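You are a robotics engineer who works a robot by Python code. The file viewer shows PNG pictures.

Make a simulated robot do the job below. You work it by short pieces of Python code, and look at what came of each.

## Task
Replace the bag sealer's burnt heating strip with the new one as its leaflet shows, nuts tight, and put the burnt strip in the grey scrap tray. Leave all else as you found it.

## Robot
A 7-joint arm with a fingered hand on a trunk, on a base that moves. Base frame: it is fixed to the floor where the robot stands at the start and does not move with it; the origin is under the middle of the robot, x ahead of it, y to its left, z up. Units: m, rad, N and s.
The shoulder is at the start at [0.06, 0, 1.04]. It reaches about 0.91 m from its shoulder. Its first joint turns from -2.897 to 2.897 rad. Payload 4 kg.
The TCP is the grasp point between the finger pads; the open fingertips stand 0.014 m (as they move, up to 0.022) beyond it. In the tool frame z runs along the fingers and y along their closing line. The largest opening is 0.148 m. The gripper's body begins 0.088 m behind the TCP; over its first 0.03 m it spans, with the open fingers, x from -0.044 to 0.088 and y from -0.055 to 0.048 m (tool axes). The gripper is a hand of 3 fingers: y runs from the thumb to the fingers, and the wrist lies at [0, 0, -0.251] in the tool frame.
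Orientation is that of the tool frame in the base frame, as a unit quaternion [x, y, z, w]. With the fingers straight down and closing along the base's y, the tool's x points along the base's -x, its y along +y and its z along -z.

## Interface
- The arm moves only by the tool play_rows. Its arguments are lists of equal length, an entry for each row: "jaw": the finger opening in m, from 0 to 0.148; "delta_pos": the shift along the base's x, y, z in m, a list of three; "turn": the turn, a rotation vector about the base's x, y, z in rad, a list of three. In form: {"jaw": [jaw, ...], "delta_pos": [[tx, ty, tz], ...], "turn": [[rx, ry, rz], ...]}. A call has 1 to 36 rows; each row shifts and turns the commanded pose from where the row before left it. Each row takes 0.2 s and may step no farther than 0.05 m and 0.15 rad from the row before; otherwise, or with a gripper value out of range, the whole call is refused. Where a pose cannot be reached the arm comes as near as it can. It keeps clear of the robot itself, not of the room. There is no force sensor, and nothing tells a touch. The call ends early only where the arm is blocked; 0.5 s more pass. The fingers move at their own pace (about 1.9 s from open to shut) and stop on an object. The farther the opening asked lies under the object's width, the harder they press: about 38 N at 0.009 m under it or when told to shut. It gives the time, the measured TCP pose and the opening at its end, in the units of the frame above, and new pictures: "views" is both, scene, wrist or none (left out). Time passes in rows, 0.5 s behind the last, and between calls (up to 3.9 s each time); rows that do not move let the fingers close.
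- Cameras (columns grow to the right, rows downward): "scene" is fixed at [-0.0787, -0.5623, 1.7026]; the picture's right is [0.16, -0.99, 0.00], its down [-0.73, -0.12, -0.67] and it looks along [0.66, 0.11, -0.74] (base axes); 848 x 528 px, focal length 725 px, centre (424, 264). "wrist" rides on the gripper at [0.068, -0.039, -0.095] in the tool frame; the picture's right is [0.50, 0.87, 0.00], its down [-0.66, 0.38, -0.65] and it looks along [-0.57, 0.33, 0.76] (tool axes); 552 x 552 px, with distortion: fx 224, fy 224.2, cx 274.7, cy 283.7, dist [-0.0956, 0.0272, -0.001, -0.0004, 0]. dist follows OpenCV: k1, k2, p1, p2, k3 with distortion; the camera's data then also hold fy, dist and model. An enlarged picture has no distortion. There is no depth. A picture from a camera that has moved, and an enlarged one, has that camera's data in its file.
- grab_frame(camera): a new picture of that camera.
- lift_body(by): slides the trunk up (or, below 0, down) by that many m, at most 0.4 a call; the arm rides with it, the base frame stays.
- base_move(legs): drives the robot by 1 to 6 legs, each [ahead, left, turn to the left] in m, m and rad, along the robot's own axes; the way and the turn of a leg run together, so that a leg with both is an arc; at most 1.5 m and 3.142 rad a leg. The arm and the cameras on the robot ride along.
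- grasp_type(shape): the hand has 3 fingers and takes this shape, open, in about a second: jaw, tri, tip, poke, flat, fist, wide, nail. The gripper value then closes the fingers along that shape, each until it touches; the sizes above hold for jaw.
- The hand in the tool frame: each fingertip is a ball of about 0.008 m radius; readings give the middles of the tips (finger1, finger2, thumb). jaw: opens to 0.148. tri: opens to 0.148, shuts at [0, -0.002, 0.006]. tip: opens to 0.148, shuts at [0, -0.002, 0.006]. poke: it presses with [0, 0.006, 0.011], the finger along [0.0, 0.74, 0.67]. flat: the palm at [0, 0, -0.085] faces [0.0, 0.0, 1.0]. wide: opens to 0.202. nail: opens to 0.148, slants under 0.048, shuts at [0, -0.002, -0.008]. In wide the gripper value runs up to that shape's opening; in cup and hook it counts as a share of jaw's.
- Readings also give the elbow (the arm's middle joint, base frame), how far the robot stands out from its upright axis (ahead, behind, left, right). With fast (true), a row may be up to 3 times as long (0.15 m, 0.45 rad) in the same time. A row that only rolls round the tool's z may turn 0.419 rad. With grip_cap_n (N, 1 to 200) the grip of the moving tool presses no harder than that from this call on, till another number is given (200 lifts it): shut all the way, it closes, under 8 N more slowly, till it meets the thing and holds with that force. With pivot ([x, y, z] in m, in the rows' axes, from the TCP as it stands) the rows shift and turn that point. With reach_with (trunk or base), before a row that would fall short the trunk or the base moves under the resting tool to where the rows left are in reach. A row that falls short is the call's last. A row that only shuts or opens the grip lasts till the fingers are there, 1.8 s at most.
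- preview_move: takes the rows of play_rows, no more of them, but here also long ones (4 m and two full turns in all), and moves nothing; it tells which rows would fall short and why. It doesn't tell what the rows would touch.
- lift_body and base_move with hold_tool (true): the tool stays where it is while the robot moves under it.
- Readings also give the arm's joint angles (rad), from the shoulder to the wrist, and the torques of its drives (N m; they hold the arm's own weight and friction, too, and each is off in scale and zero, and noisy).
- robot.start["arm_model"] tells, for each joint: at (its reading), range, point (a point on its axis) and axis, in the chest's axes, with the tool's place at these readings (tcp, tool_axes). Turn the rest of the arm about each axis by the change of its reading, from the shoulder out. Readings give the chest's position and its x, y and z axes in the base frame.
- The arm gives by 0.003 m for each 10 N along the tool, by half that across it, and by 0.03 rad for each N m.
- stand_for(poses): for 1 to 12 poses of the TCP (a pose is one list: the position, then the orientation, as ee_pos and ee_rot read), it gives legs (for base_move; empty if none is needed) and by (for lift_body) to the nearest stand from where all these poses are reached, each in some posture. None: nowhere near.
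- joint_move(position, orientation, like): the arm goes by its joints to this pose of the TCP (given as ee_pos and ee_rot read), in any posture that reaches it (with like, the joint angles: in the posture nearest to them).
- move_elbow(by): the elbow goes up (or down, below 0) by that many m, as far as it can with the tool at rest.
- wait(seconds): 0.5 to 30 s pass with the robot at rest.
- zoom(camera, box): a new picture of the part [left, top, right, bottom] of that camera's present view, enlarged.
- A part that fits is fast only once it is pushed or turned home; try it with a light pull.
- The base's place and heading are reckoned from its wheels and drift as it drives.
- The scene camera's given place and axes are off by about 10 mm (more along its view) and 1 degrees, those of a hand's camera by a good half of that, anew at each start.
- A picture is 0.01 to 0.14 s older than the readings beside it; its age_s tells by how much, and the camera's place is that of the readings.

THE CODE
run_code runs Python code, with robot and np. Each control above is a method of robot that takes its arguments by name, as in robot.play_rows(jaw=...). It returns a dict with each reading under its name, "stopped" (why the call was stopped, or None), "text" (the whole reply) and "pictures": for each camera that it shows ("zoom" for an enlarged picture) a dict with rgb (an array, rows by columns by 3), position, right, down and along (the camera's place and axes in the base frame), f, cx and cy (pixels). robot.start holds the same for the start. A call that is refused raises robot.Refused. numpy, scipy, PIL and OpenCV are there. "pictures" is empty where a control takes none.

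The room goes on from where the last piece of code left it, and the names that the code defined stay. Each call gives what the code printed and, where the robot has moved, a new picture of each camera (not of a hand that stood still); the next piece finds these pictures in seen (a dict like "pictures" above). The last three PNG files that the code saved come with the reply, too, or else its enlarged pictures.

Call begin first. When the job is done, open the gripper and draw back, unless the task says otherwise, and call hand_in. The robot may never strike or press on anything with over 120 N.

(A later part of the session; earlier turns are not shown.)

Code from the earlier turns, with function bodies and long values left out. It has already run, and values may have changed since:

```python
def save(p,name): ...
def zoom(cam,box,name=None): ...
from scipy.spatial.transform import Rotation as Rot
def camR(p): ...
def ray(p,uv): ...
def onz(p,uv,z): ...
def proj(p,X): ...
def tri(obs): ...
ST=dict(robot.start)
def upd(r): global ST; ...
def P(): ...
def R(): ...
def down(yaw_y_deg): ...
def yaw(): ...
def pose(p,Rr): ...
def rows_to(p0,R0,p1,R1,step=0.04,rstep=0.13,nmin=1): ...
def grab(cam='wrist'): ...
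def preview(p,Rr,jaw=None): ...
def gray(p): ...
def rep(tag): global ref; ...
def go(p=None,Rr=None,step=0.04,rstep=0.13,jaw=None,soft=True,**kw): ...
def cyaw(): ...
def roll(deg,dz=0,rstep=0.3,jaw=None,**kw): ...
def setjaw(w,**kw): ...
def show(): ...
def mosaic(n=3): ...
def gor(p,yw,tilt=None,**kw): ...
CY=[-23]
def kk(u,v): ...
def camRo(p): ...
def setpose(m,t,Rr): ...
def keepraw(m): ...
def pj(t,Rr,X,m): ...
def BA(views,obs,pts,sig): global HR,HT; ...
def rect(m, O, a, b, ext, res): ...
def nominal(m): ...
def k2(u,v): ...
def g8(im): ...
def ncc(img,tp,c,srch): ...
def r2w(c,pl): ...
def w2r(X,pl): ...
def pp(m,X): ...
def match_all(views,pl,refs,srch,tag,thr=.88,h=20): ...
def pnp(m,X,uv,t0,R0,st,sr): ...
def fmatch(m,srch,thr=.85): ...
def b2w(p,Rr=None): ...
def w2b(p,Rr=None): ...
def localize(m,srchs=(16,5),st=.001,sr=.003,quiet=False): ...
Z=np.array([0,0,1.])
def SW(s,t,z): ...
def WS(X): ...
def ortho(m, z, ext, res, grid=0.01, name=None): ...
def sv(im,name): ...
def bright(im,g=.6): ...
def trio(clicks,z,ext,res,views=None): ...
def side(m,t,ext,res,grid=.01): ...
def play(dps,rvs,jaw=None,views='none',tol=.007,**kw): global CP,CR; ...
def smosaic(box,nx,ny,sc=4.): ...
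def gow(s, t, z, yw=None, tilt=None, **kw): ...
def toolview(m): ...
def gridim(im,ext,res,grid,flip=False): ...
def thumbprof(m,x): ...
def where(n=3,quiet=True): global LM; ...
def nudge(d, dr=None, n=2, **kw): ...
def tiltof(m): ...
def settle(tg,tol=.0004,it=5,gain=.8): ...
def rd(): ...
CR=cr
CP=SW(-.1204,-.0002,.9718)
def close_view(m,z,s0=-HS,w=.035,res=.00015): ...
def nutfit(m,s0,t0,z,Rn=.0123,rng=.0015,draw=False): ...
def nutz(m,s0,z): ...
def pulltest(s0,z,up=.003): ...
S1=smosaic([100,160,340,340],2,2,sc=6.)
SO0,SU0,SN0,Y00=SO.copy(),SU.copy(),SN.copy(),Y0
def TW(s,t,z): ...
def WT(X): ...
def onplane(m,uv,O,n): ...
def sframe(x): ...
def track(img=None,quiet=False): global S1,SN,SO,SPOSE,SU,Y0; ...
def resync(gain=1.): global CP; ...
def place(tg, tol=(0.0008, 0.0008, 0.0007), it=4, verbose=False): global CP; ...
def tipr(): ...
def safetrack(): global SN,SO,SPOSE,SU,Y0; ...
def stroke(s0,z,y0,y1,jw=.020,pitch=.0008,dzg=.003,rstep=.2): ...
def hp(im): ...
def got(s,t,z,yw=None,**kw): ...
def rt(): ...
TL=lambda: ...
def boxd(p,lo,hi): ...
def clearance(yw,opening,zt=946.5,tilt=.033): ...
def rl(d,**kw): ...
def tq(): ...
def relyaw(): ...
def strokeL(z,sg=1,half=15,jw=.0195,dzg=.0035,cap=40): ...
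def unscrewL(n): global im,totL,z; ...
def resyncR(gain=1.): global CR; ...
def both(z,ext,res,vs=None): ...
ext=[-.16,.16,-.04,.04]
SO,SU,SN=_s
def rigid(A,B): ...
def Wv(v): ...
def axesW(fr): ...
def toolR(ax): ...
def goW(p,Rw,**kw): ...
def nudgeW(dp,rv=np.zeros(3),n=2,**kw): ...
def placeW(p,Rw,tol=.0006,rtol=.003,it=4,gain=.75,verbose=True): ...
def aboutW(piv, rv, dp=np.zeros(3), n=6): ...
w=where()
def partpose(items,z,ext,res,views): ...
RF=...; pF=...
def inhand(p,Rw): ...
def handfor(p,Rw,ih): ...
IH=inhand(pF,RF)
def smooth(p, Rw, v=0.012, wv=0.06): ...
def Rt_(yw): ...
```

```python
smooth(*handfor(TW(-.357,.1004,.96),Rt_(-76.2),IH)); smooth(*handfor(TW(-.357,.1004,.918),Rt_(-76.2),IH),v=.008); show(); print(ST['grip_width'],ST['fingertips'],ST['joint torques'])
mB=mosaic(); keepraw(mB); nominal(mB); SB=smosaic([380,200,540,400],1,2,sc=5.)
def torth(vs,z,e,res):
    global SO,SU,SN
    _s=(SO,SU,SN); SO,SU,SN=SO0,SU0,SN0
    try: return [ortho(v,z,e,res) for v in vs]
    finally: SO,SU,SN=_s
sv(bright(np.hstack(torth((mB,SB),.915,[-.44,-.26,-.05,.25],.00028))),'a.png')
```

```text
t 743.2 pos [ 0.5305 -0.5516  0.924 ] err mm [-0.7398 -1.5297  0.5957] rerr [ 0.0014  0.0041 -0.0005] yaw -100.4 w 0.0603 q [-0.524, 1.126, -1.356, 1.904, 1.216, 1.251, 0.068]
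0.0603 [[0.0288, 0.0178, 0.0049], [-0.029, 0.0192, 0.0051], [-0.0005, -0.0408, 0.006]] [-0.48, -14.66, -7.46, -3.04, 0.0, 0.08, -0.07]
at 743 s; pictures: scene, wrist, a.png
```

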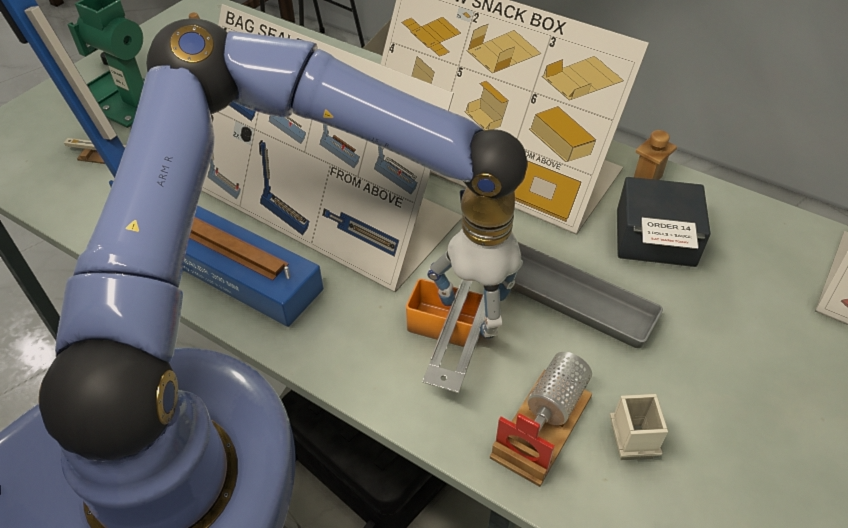

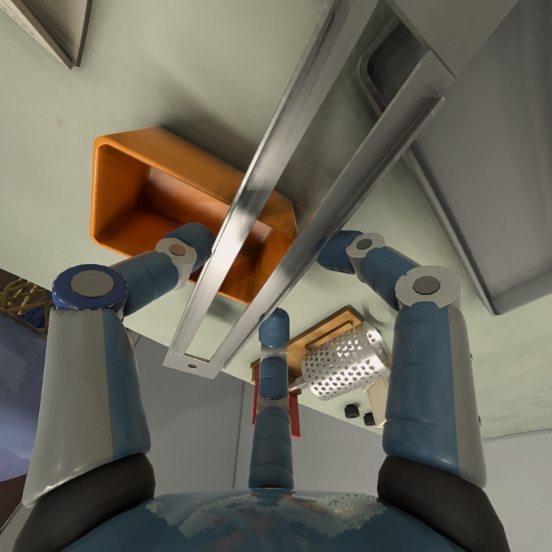

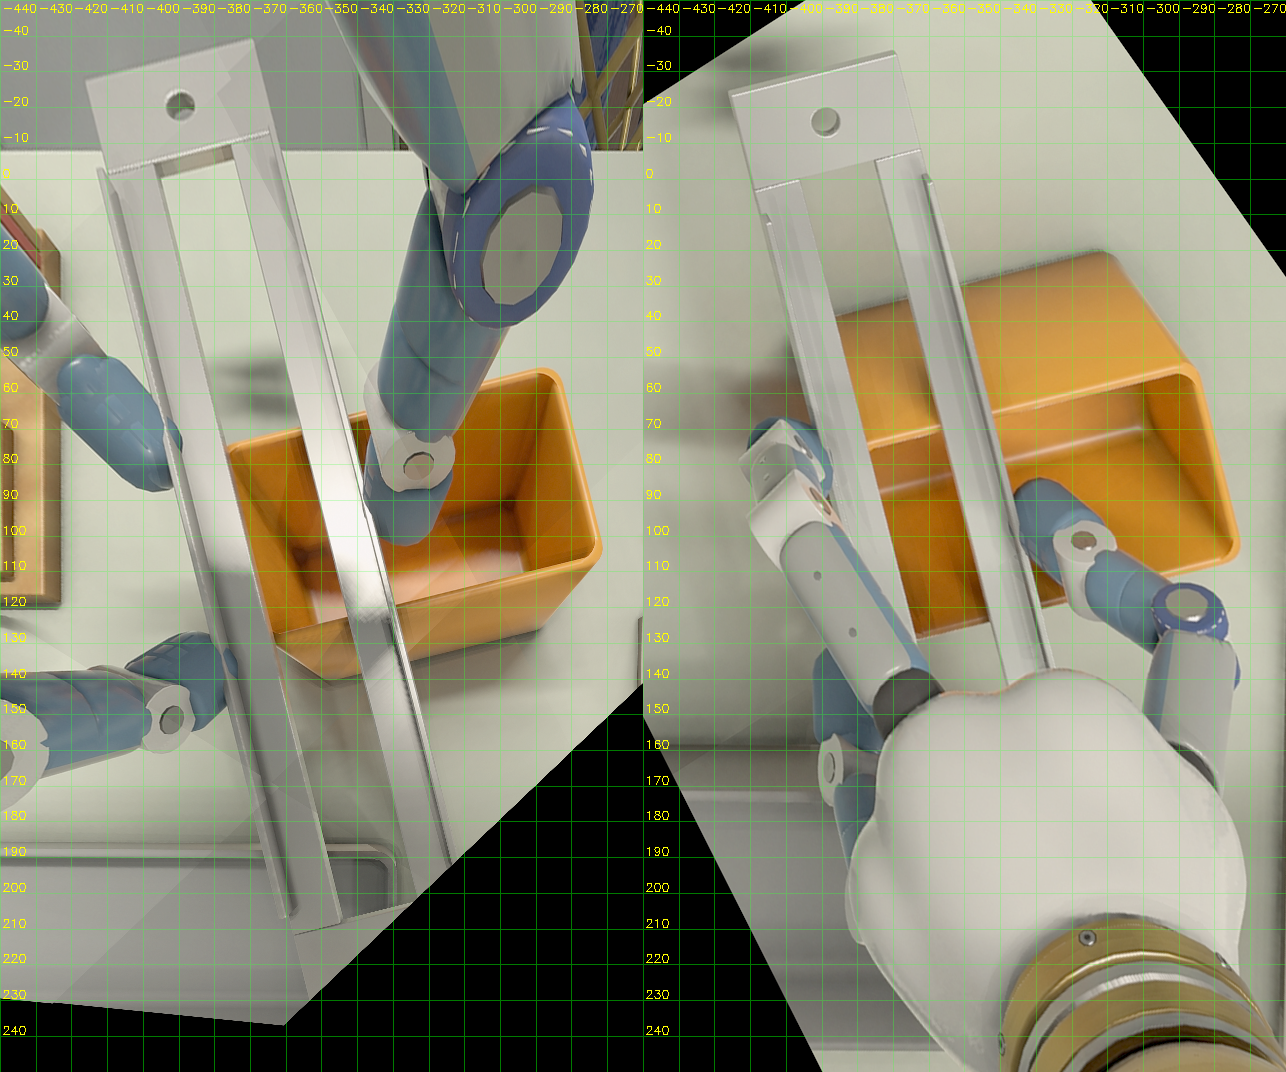

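```python
nudgeW(.0055*SU0-.0013*SN0,n=3); nudgeW(-.0062*Z,n=6); show(); print(ST['joint torques'],ST['fingertips'])
zoom('scene',[390,260,530,400],'b.png')
setjaw(.076); PBIN=(P(),CP.copy(),CR); nudgeW(.03*Z,n=8)
mB=mosaic(); keepraw(mB); nominal(mB); SB=smosaic([380,200,540,400],1,2,sc=5.)
sv(bright(np.hstack(torth((mB,SB),.913,[-.44,-.26,-.05,.25],.00028))),'a.png')
```

```text
t 745.5 pos [ 0.5322 -0.5453  0.9216] err mm [-0.1295 -0.7753  4.3957] rerr [ 0.0012  0.0021 -0.0005] yaw -100.4 w 0.0615 q [-0.538, 1.124, -1.349, 1.918, 1.222, 1.241, 0.072]
[-0.64, -12.22, -4.71, -2.35, 0.14, 0.08, 0.0] [[0.0288, 0.0178, 0.0049], [-0.0283, 0.0181, 0.005], [-0.0005, -0.0408, 0.006]]
at 749 s; pictures: scene, wrist, b.png, a.png
```

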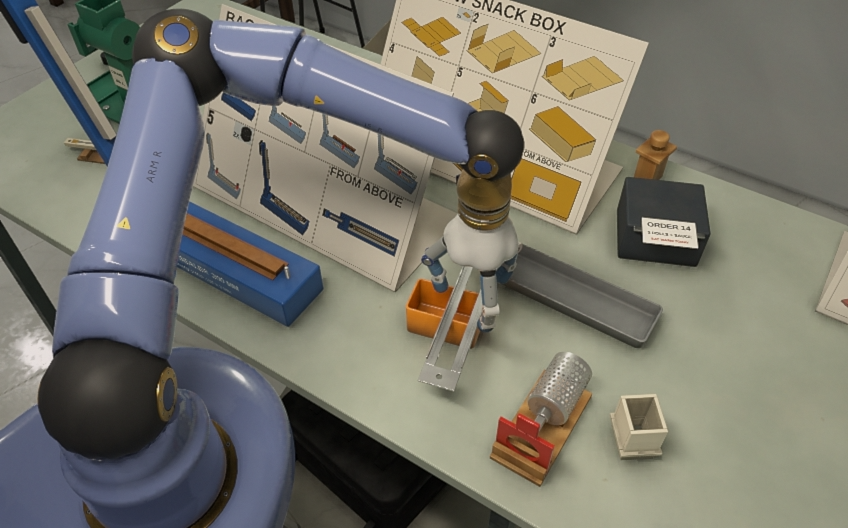

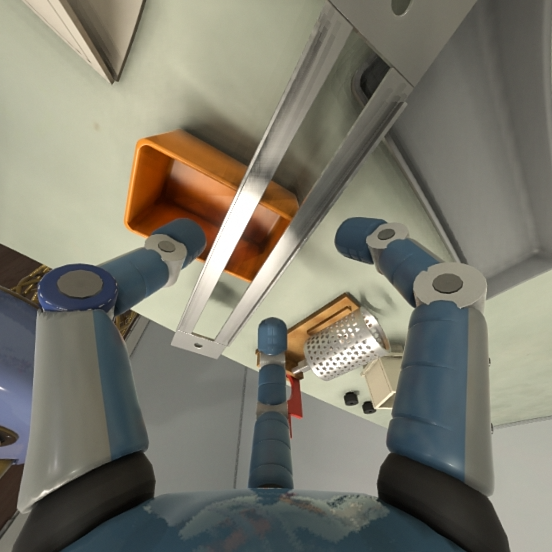

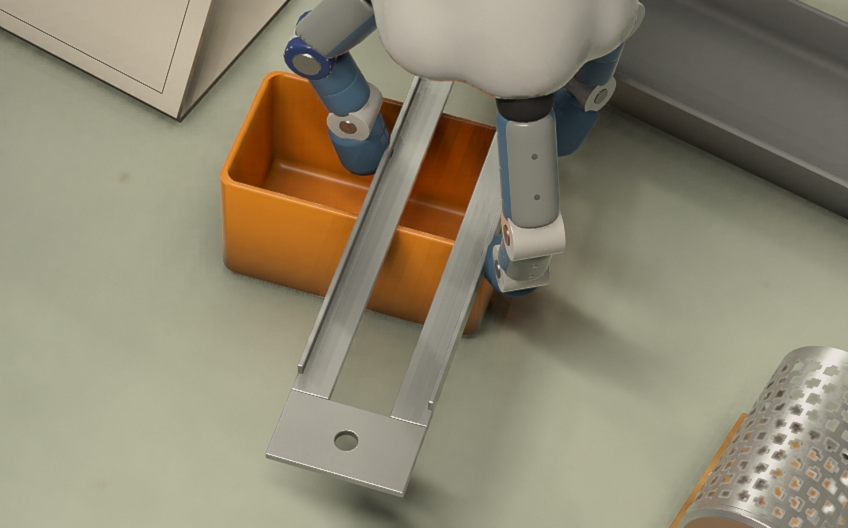

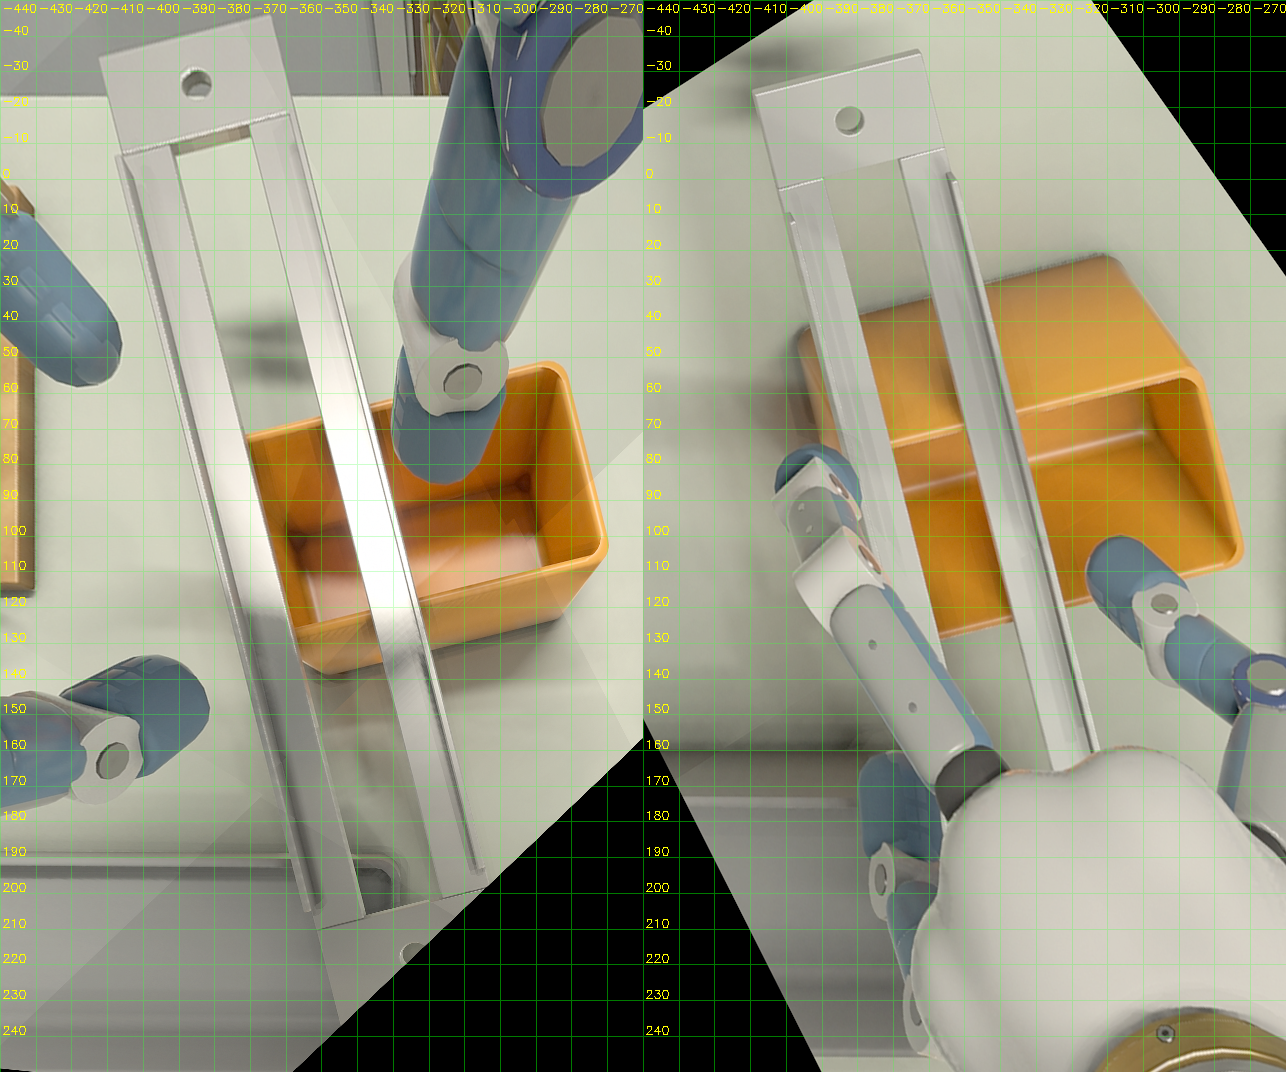

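```python
got(-.36,.08,1.02); gow(-.15,0,1.03,0); upd(robot.grasp_type(shape='nail')); gow(0,0,.99); setjaw(.047)
w=where(quiet=False); resync(.8); resyncR(.8); gow(0,0,.985); w=where(quiet=False); track(); mC=LM; print(ST['fingertips'])
sv(both(.922,[-.16,.16,-.04,.04],.00017),'a.png')
ims=[]
for jw in (.047,.035,.02):
    setjaw(jw); print(jw,ST['grip_width'],ST['fingertips']); m=mosaic(); e=[-.005,.075,-.02,.06]
    ims.append(gridim(rect(toolview(m),np.array([0.003,0,0]),np.array([0,-1.,0]),np.array([0,0,-1.]),e,.00014).copy(),e,.00014,.01))
sv(bright(np.hstack(ims)),'b.png'); zoom('scene',[170,150,260,240],'c.png')
```

```text
loc n 56 med 0.08 sd mm [0.1757 0.0966 0.1744] TCP [ 0.5934 -0.1723  0.9911] -cmd mm [ 0.521  -1.5994  1.058 ] rot [ 0.0035 -0.0003 -0.001 ]
loc n 55 med 0.08 sd mm [0.1831 0.0875 0.1377] TCP [ 0.5931 -0.171   0.9855] -cmd mm [ 0.2665 -0.2835  0.5495] rot [ 0.0038  0.0008 -0.0004]
sealer ds 1.99 dt 3.11 mm, 0.93 deg; n 22, med px 0.13
[[0.0275, 0.015, -0.0082], [-0.0273, 0.016, -0.008], [-0.0002, -0.0313, -0.008]]
0.047 0.048 [[0.0275, 0.015, -0.0082], [-0.0273, 0.016, -0.008], [-0.0002, -0.0313, -0.008]]
0.035 0.0343 [[0.0198, 0.0123, -0.0096], [-0.0193, 0.0114, -0.0096], [0.0005, -0.0255, -0.0093]]
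0.02 0.0209 [[0.0141, 0.0077, -0.0087], [-0.0139, 0.0077, -0.0092], [0.0001, -0.0176, -0.0096]]
at 761 s; pictures: scene, wrist, a.png, b.png, c.png
```

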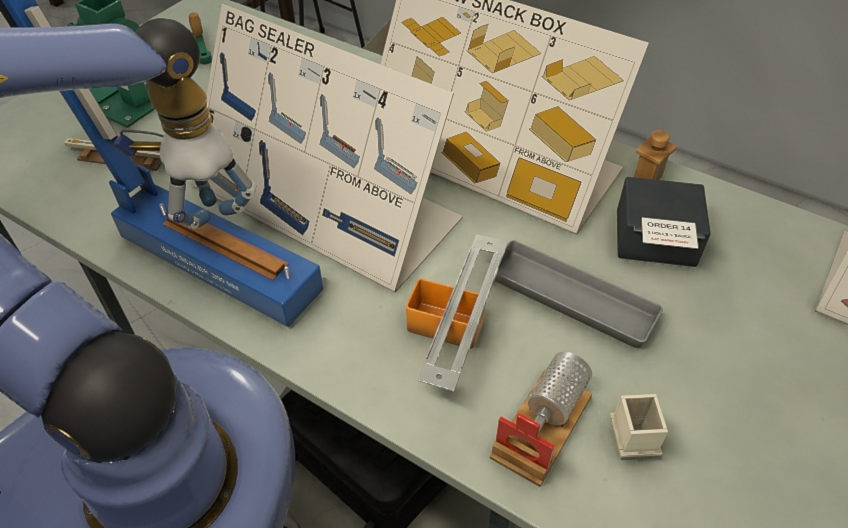

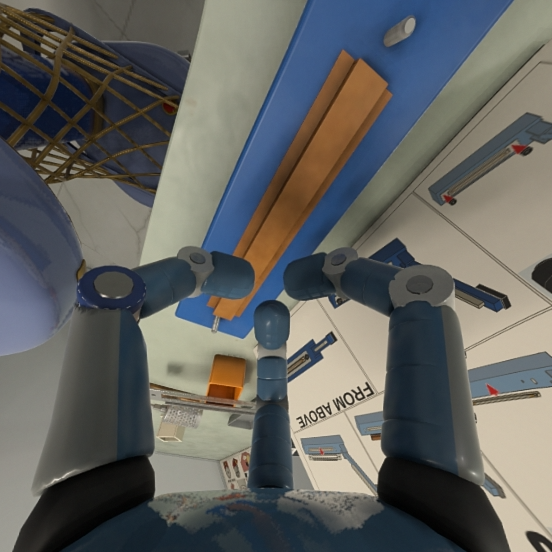

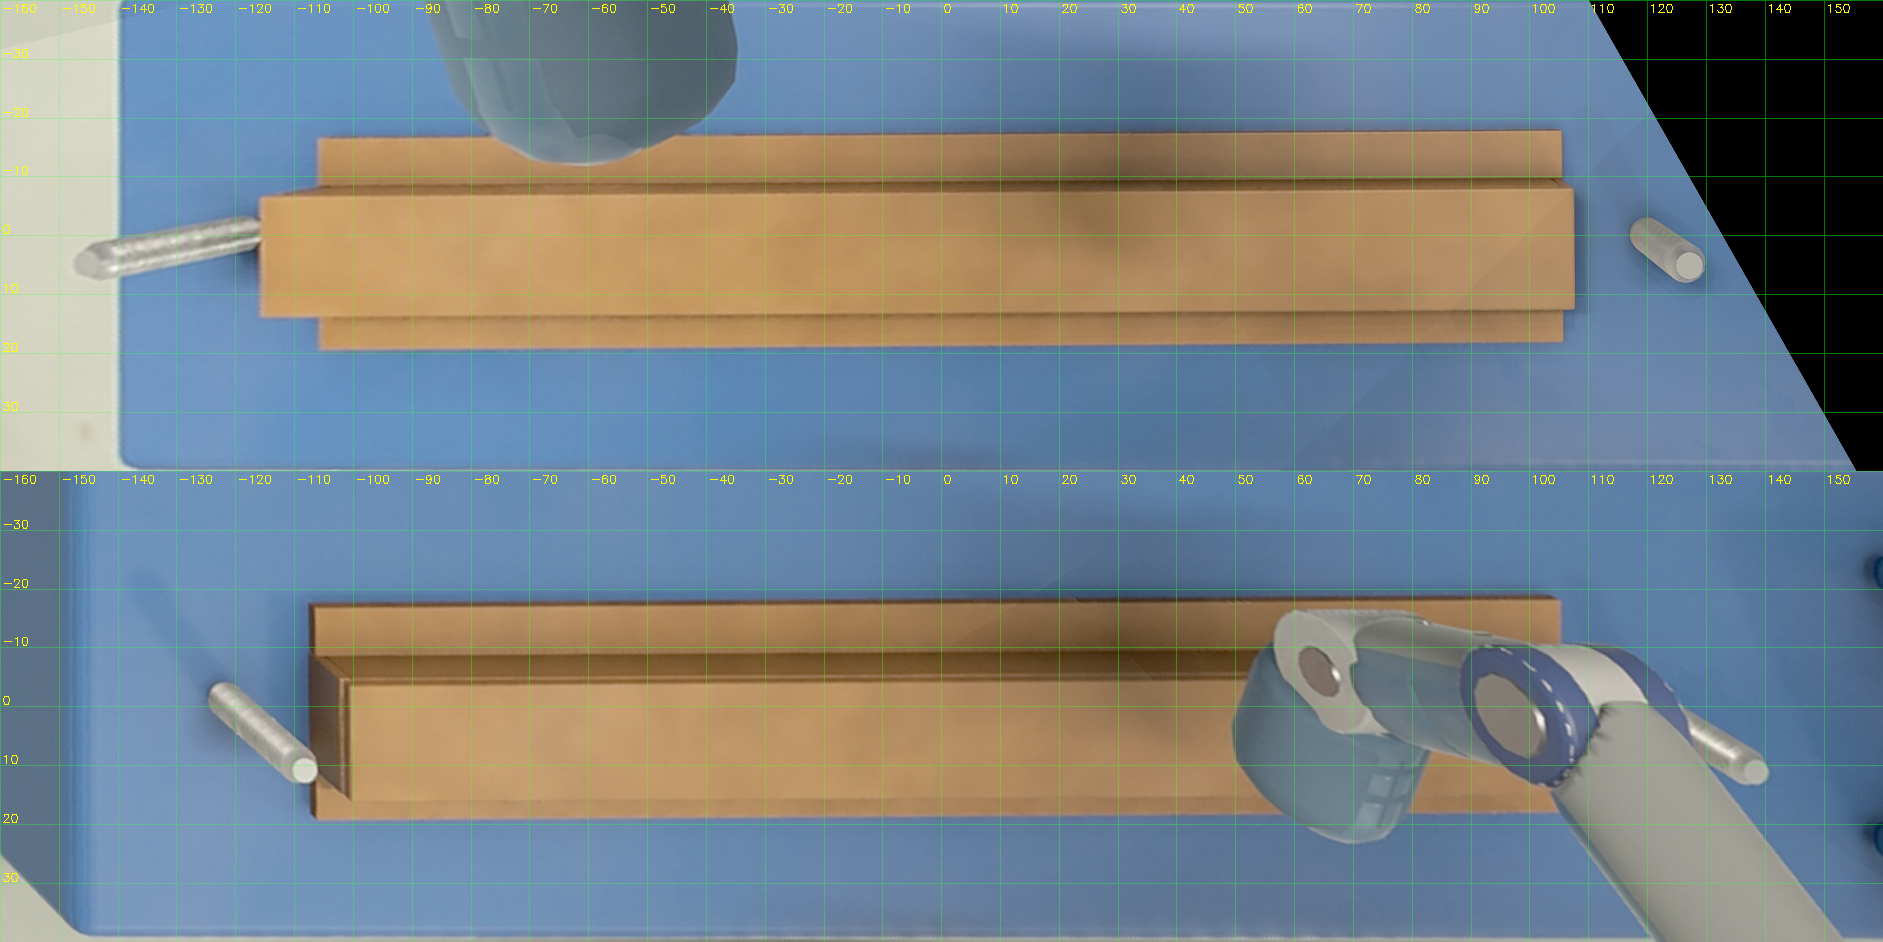

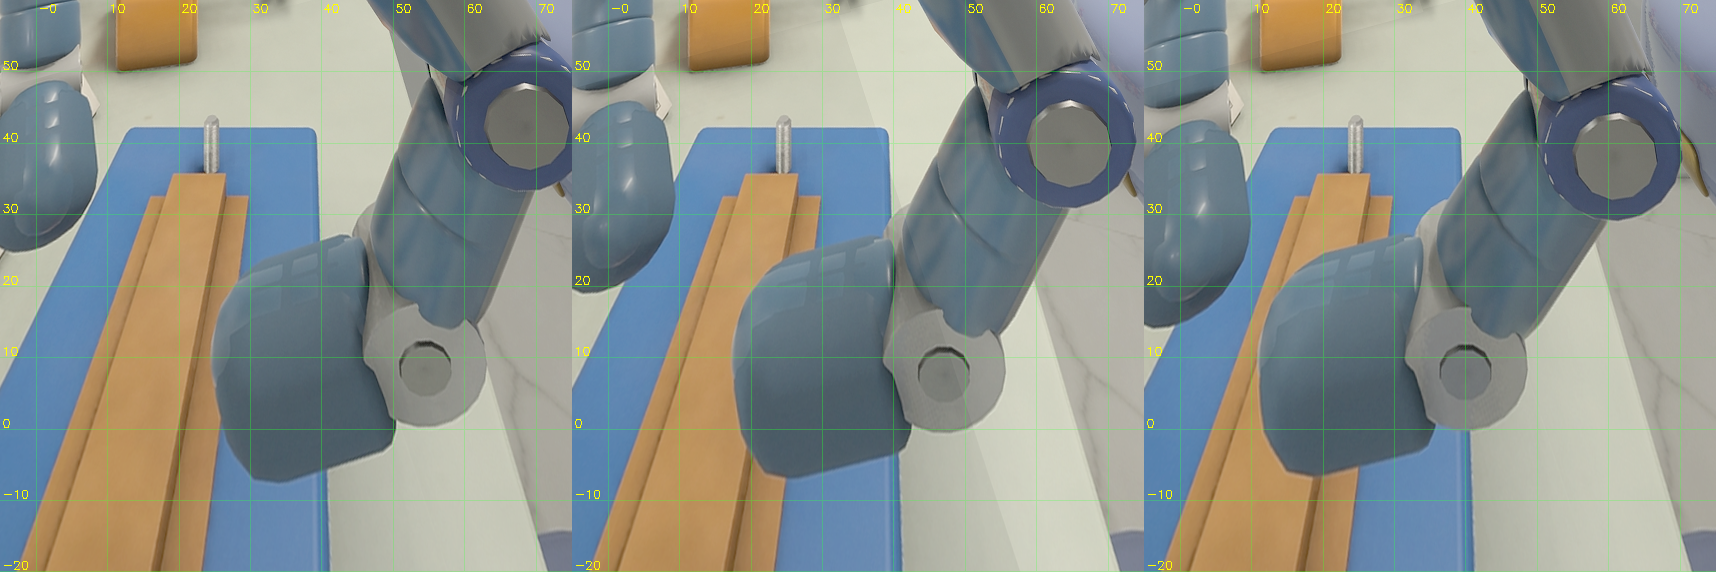

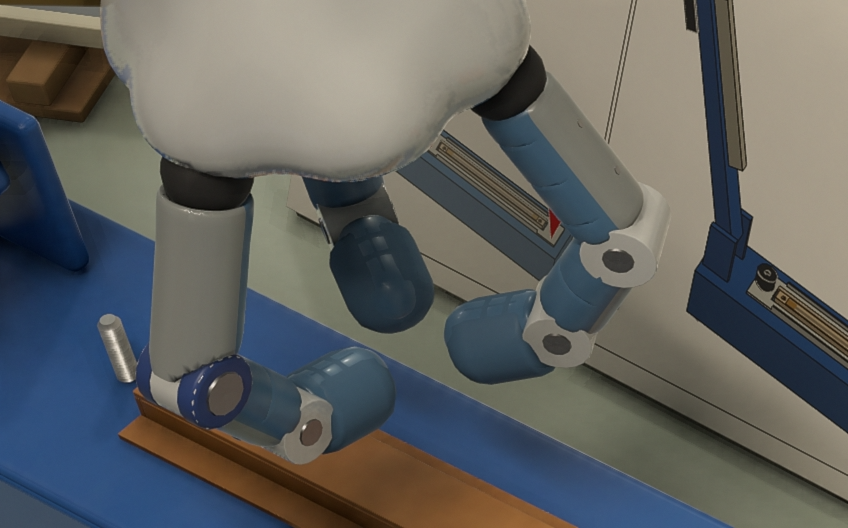

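```python
setjaw(.038); print(ST['fingertips'])
gow(0,.0062,.945,step=.01); w=place([0,.0062,.945],it=2); print(w*1e3,tiltof(LM))
gow(0,.0062,.931,step=.004); w=place([0,.0062,.930],it=3); print(w*1e3,ST['joint torques'])
for i in range(9):
    nudge([0,0,-.0013]); w=where(); print(np.round(w*1e3,2),'cmd %.1f'%(CP[2]*1e3),ST['joint torques'],ST['fingertips'])
    if w[2]-CP[2]>.0013: break
zoom('scene',[170,190,270,280],'a.png')
```

```text
[[0.0234, 0.014, -0.0086], [-0.0234, 0.0129, -0.008], [0.0002, -0.0269, -0.0078]]
[ -0.0539   6.2329 945.1771] (array([ 0.0035, -0.0016]), np.float64(-0.054801310778461954))
[  0.2953   5.6702 929.4984] [-0.33, -11.8, -6.33, -3.02, -0.02, -0.02, -0.05]
[  0.52   5.68 928.25] cmd 928.2 [-0.33, -12.01, -6.16, -2.75, -0.01, -0.06, -0.07] [[0.0234, 0.014, -0.0086], [-0.0234, 0.0129, -0.008], [0.0002, -0.0269, -0.0078]]
[  0.11   4.74 926.9 ] cmd 926.9 [-0.63, -12.06, -6.4, -2.88, -0.1, 0.01, -0.03] [[0.0234, 0.014, -0.0086], [-0.0234, 0.0129, -0.008], [0.0002, -0.0269, -0.0078]]
[  0.95   4.54 924.81] cmd 925.6 [-0.68, -11.95, -6.3, -2.88, -0.03, -0.02, -0.03] [[0.0234, 0.014, -0.0086], [-0.0231, 0.0137, -0.0086], [0.0002, -0.0269, -0.0078]]
[  1.23   4.57 923.51] cmd 924.3 [-0.54, -11.83, -6.11, -2.84, -0.02, -0.03, -0.07] [[0.0234, 0.014, -0.0086], [-0.0231, 0.0137, -0.0086], [0.0002, -0.0269, -0.0078]]
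[  0.24   5.77 922.06] cmd 923.0 [-0.82, -12.67, -6.52, -3.22, -0.14, 0.08, 0.0] [[0.0234, 0.014, -0.0086], [-0.0223, 0.0125, -0.008], [0.0002, -0.0269, -0.0078]]
[  0.53   5.76 921.46] cmd 921.7 [-0.9, -12.14, -5.91, -2.67, -0.06, 0.1, -0.01] [[0.0234, 0.014, -0.0086], [-0.0223, 0.0125, -0.008], [0.0002, -0.0269, -0.0078]]
[  0.06   6.19 921.06] cmd 920.4 [-0.38, -11.67, -5.84, -2.27, -0.12, -0.19, -0.08] [[0.023, 0.0151, -0.0086], [-0.0223, 0.0125, -0.008], [0.0002, -0.0269, -0.0078]]
[ -0.38   6.6  920.67] cmd 919.1 [-0.48, -10.68, -4.7, -1.92, -0.12, -0.33, 0.0] [[0.0228, 0.0131, -0.0091], [-0.0234, 0.0134, -0.0085], [0.0002, -0.0269, -0.0078]]
at 772 s; pictures: scene, wrist, a.png
```

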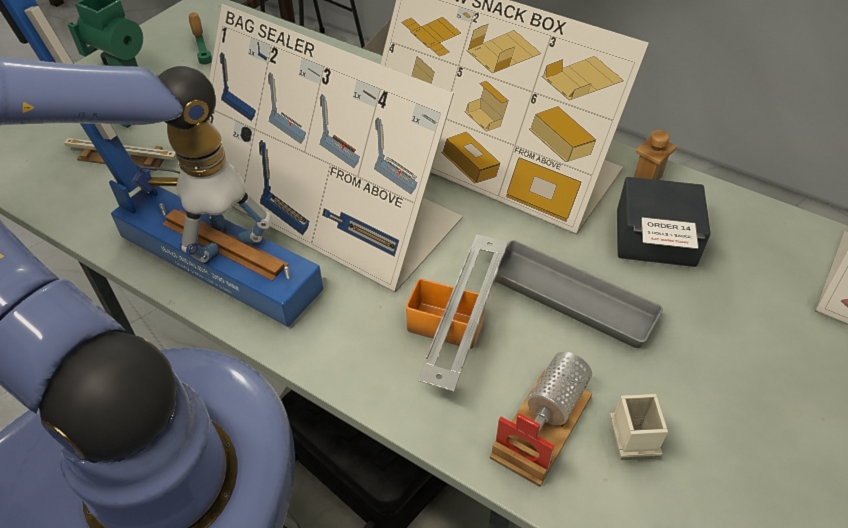

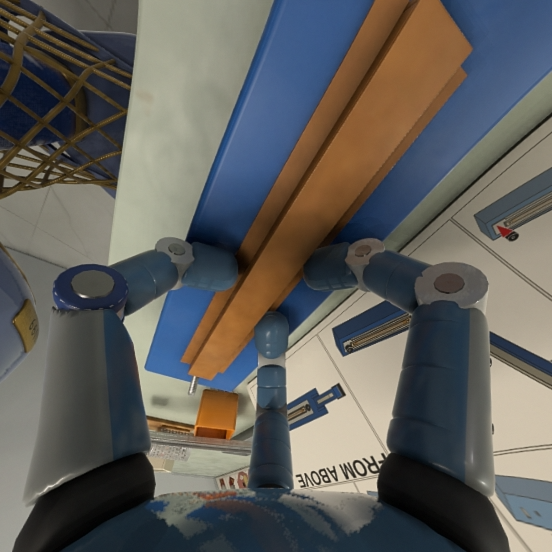

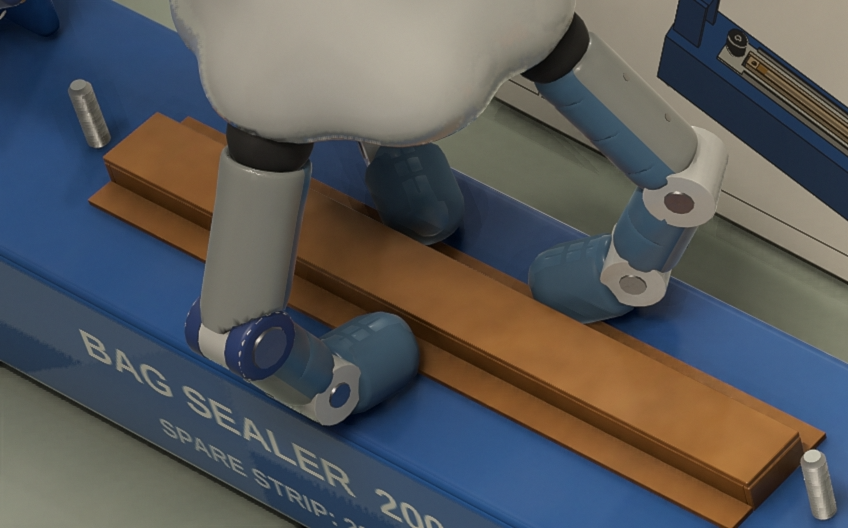

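```python
nudge([0,0,.0022]); w=where(); print(w*1e3,ST['joint torques'])
setjaw(.022,grip_cap_n=4); play([[0,0,0]]*2,[[0,0,0]]*2); w=where(); print(w*1e3,ST['grip_width'],ST['fingertips'],ST['joint torques'])
zoom('scene',[170,190,270,280],'b.png')
nudge([0,0,.004],n=4); w=where(); print(w*1e3,ST['grip_width'],ST['fingertips'],ST['joint torques'])
zoom('scene',[150,180,300,290],'a.png')
```

```text
[ -0.3143   5.9794 921.5529] [-0.05, -10.99, -5.16, -2.61, -0.16, 0.07, -0.02]
[ -0.0865   6.0104 920.4312] 0.0271 [[0.0162, 0.01, -0.0084], [-0.0173, 0.0099, -0.0097], [0.0002, -0.0219, -0.0088]] [-0.49, -12.25, -6.18, -2.8, -0.13, 0.09, -0.02]
[  0.6144   5.7763 924.3691] 0.0265 [[0.0162, 0.01, -0.0084], [-0.0173, 0.0099, -0.0097], [0.0002, -0.0219, -0.0088]] [-0.69, -12.35, -6.5, -3.15, -0.08, 0.05, -0.01]
at 775 s; pictures: scene, wrist, b.png, a.png
```

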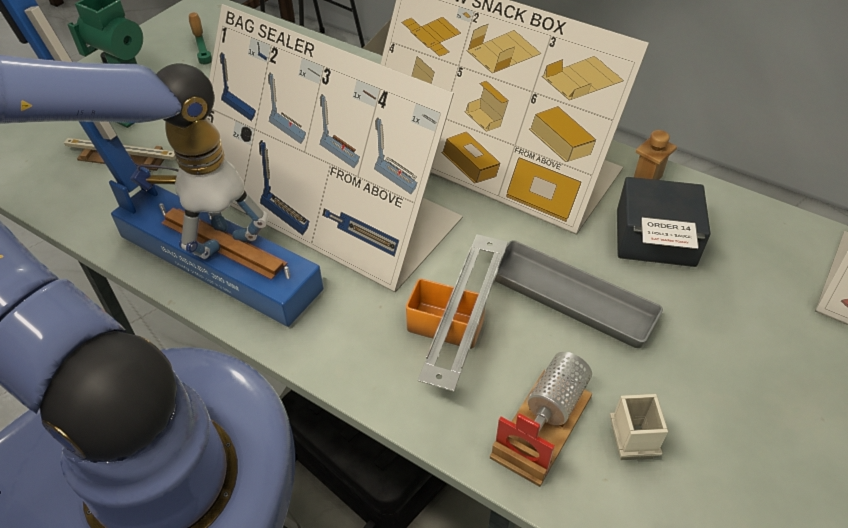

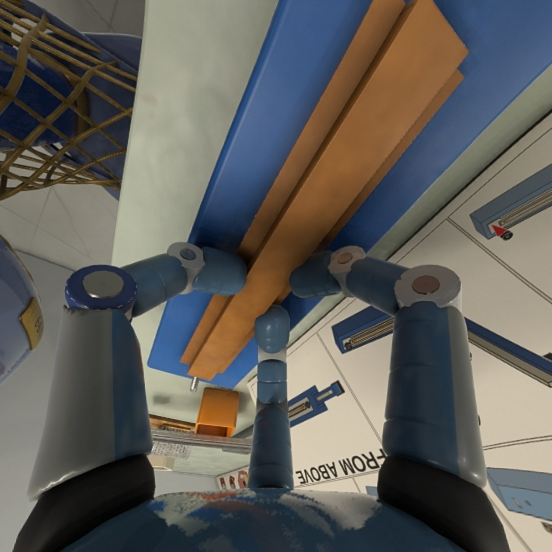

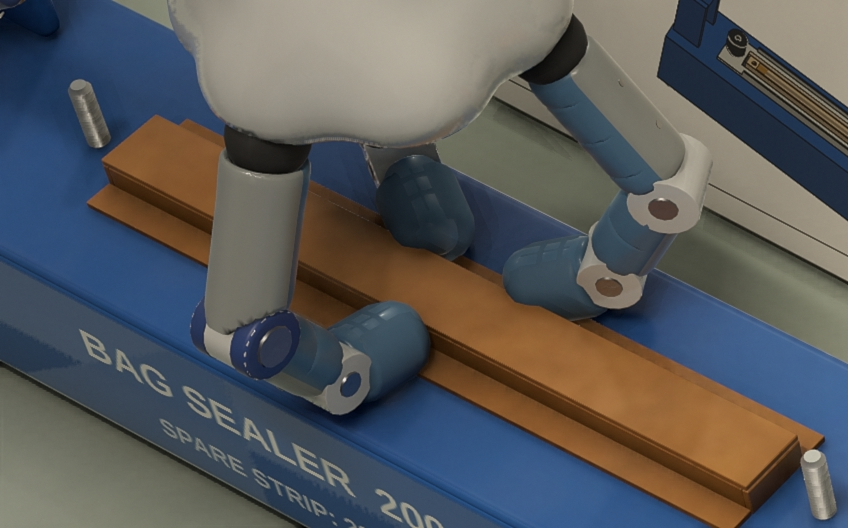

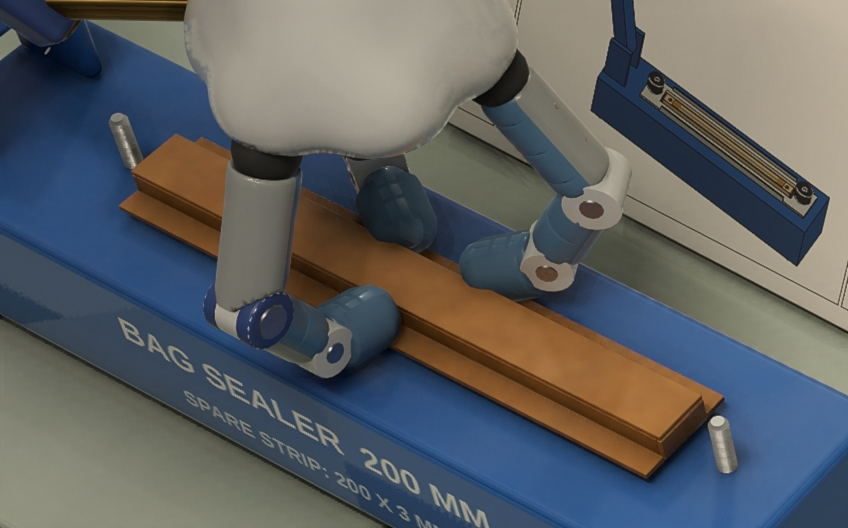

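```python
nudge([0,0,.010],n=8); w=where(); print(w*1e3,ST['grip_width'],ST['fingertips']); zoom('scene',[150,180,300,290],'b.png')
nudge([0,0,.02],n=8); w=where(); print(w*1e3,ST['grip_width'],ST['fingertips']); track(quiet=True); mCH=LM
sv(both(.963,[-.16,.16,-.04,.04],.00017),'a.png')
```

```text
[ -1.0358   6.4472 934.1739] 0.0261 [[0.0162, 0.0094, -0.0093], [-0.0183, 0.0095, -0.0078], [0.0001, -0.0228, -0.0084]]
[ -0.6205   5.62   953.8585] 0.0261 [[0.0162, 0.0094, -0.0093], [-0.0183, 0.0095, -0.0078], [0.0001, -0.0228, -0.0084]]
at 779 s; pictures: scene, wrist, b.png, a.png
```

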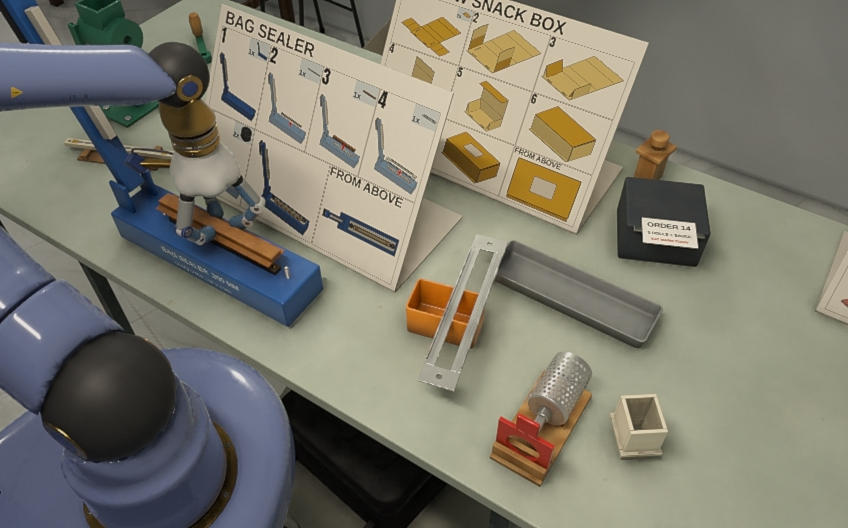

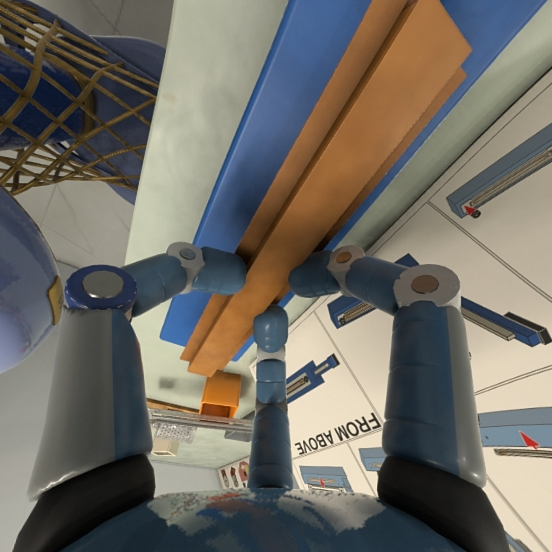

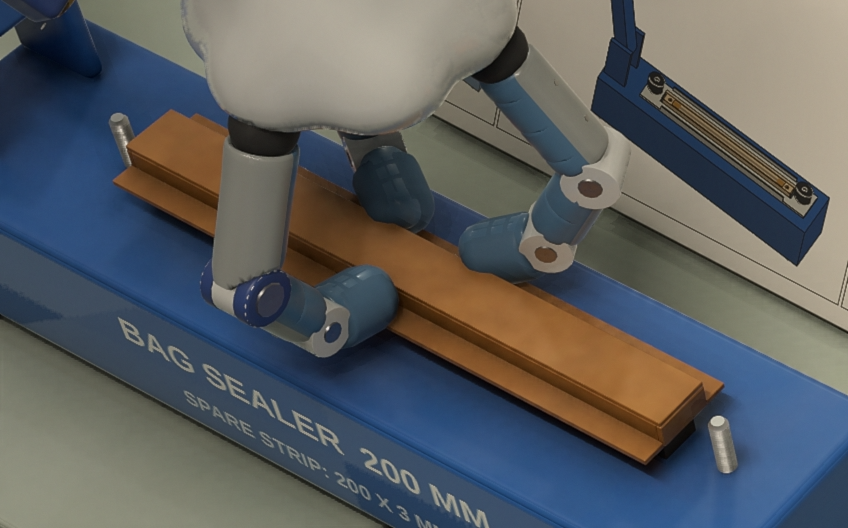

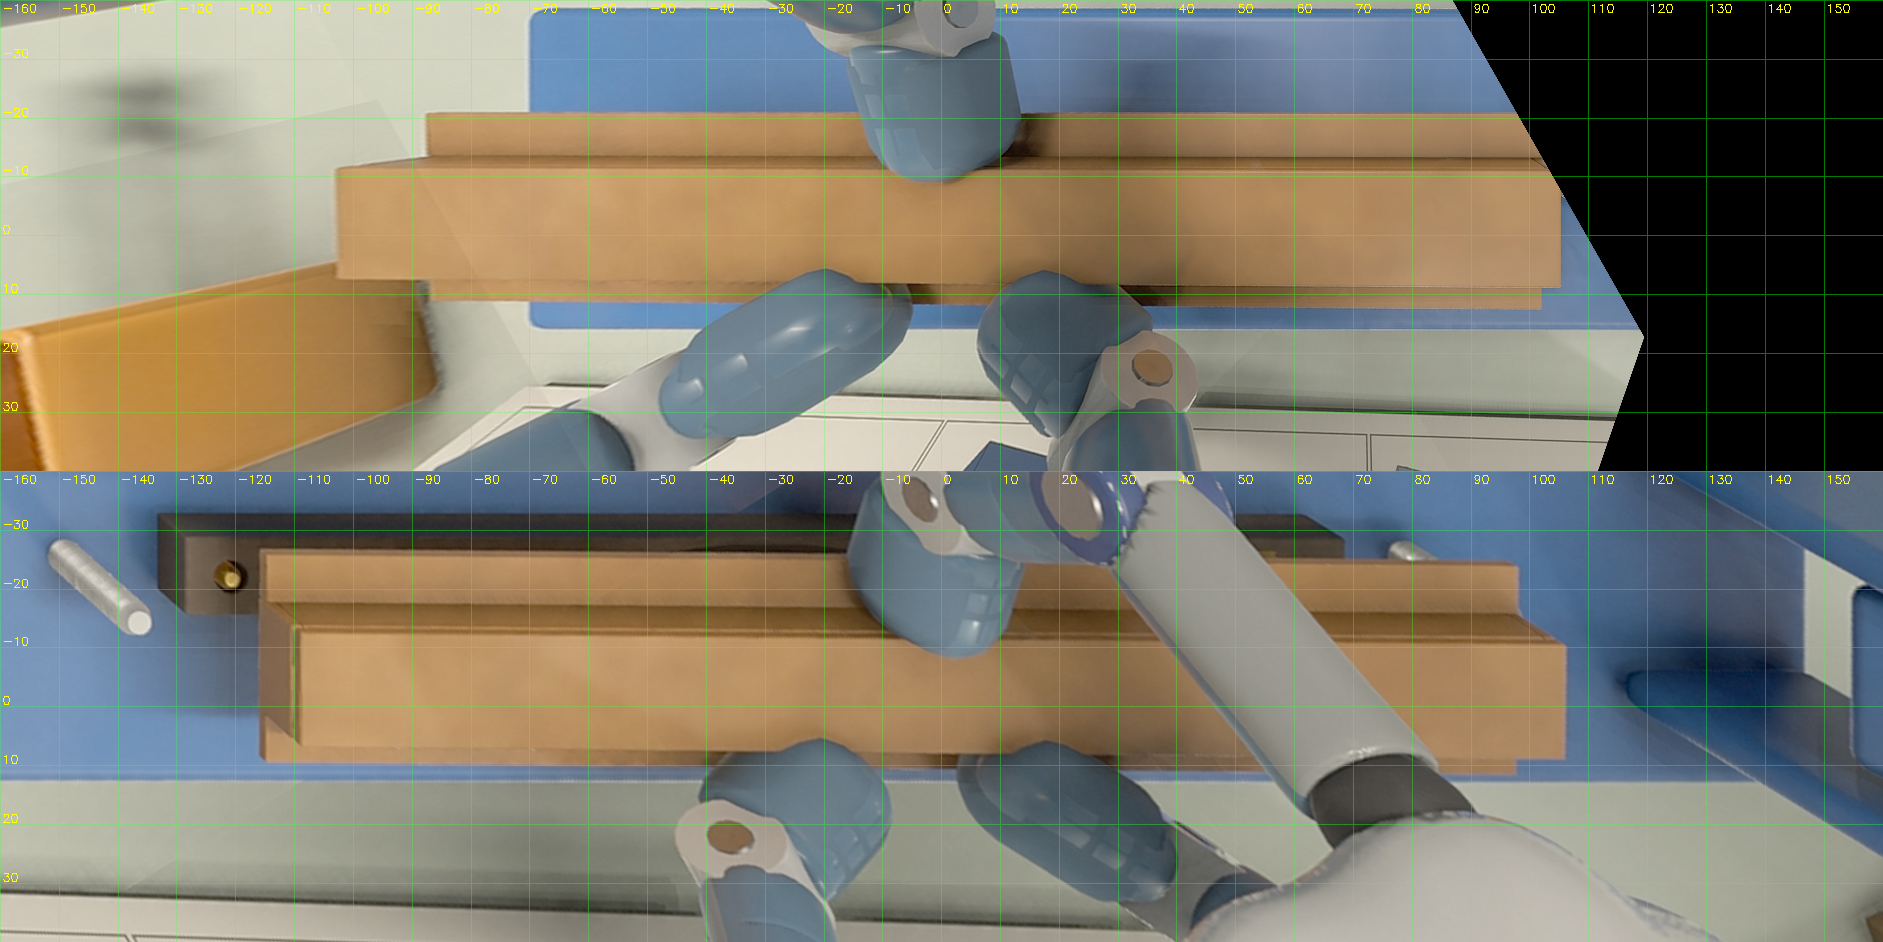

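```python
resync(.7); resyncR(.7)
smooth(SW(0,0,.985),Rt_(0)); smooth(TW(-.257,-.057,.975),Rt_(0),v=.02); w=where(quiet=False)
smooth(TW(-.257,-.057,.93),Rt_(0)); w=where(quiet=False); resync(.7)
zoom('scene',[270,260,470,420],'b.png')
smooth(TW(-.257,-.057,.868),Rt_(0)); w=where(quiet=False); print(WT(LM['T'][0])*1e3,tiltof(LM),ST['fingertips'],ST['joint torques'])
zoom('scene',[270,260,470,420],'a.png')
```

```text
loc n 5 med 0.14 sd mm [0.6294 0.8735 0.5218] TCP [ 0.4306 -0.3815  0.9748] -cmd mm [-0.4031  0.1646 -0.2495] rot [-0.0053  0.004  -0.0028]
loc n 4 med 0.12 sd mm [0.7395 1.1806 0.6399] TCP [ 0.4308 -0.3822  0.9296] -cmd mm [-0.2549 -0.5586 -0.3566] rot [-0.0032  0.0055 -0.0038]
clock: 788.1
ee_pos: [0.4306, -0.3831, 0.8962]
ee_rot: [0.841, 0.541, -0.004, 0.001]
grip_width: 0.026
shape: nail
fingertips: [[0.0156, 0.0088, -0.009], [-0.0182, 0.01, -0.0085], [0.0001, -0.0228, -0.0084]]
joint angles: [-0.946, 0.709, -1.251, 2.562, 1.187, 0.719, -1.276]
joint torques: [-1.07, -8.82, -3.85, -2.23, -0.07, -0.05, -0.07]
elbow: [0.4291, -0.1536, 1.3806]
out of reach, approached as far as the arm can: row 6 (row 6: joint 4 at its end (1 is at the shoulder); short by 0.011 m and 0.0 rad)
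joints allow a turn about the tool's z of: [4.363, -4.014]
trunk travel left (down, up): [-0.566, 0.024]
robot x, y, heading: [0.1623, -0.2175, -0.412]
stands out: [0.363, 0.347, 0.331, 0.327]
chest position: [0.1633, -0.2149, 1.1303]
chest axes: [[0.9169, -0.399, -0.0001], [0.399, 0.9169, -0.0001], [0.0001, 0.0, 1.0]]
CP [ 0.431  -0.3817  0.868 ]
Traceback (most recent call last):
  File "code73", line 6, in <module>
    smooth(TW(-.257,-.057,.868),Rt_(0)); w=where(quiet=False); print(WT(LM['T'][0])*1e3,tiltof(LM),ST['fingertips'],ST['joint torques'])
    ~~~~~~^^^^^^^^^^^^^^^^^^^^^^^^^^^^^
  File "code66", line 18, in smooth
    r=play([dp*k for k in f],[rv*k for k in f]); d=cyaw()-CY[0]; CY[0]+=(d+180)%360-180; return r
  File "code21", line 9, in play
    print(r['text']); print('CP',CP); raise RuntimeError('fell short / off')
                                      ^^^^^^^^^^^^^^^^^^^^^^^^^^^^^^^^^^^^^^
RuntimeError: fell short / off
at 788 s; pictures: scene, wrist, b.png
```

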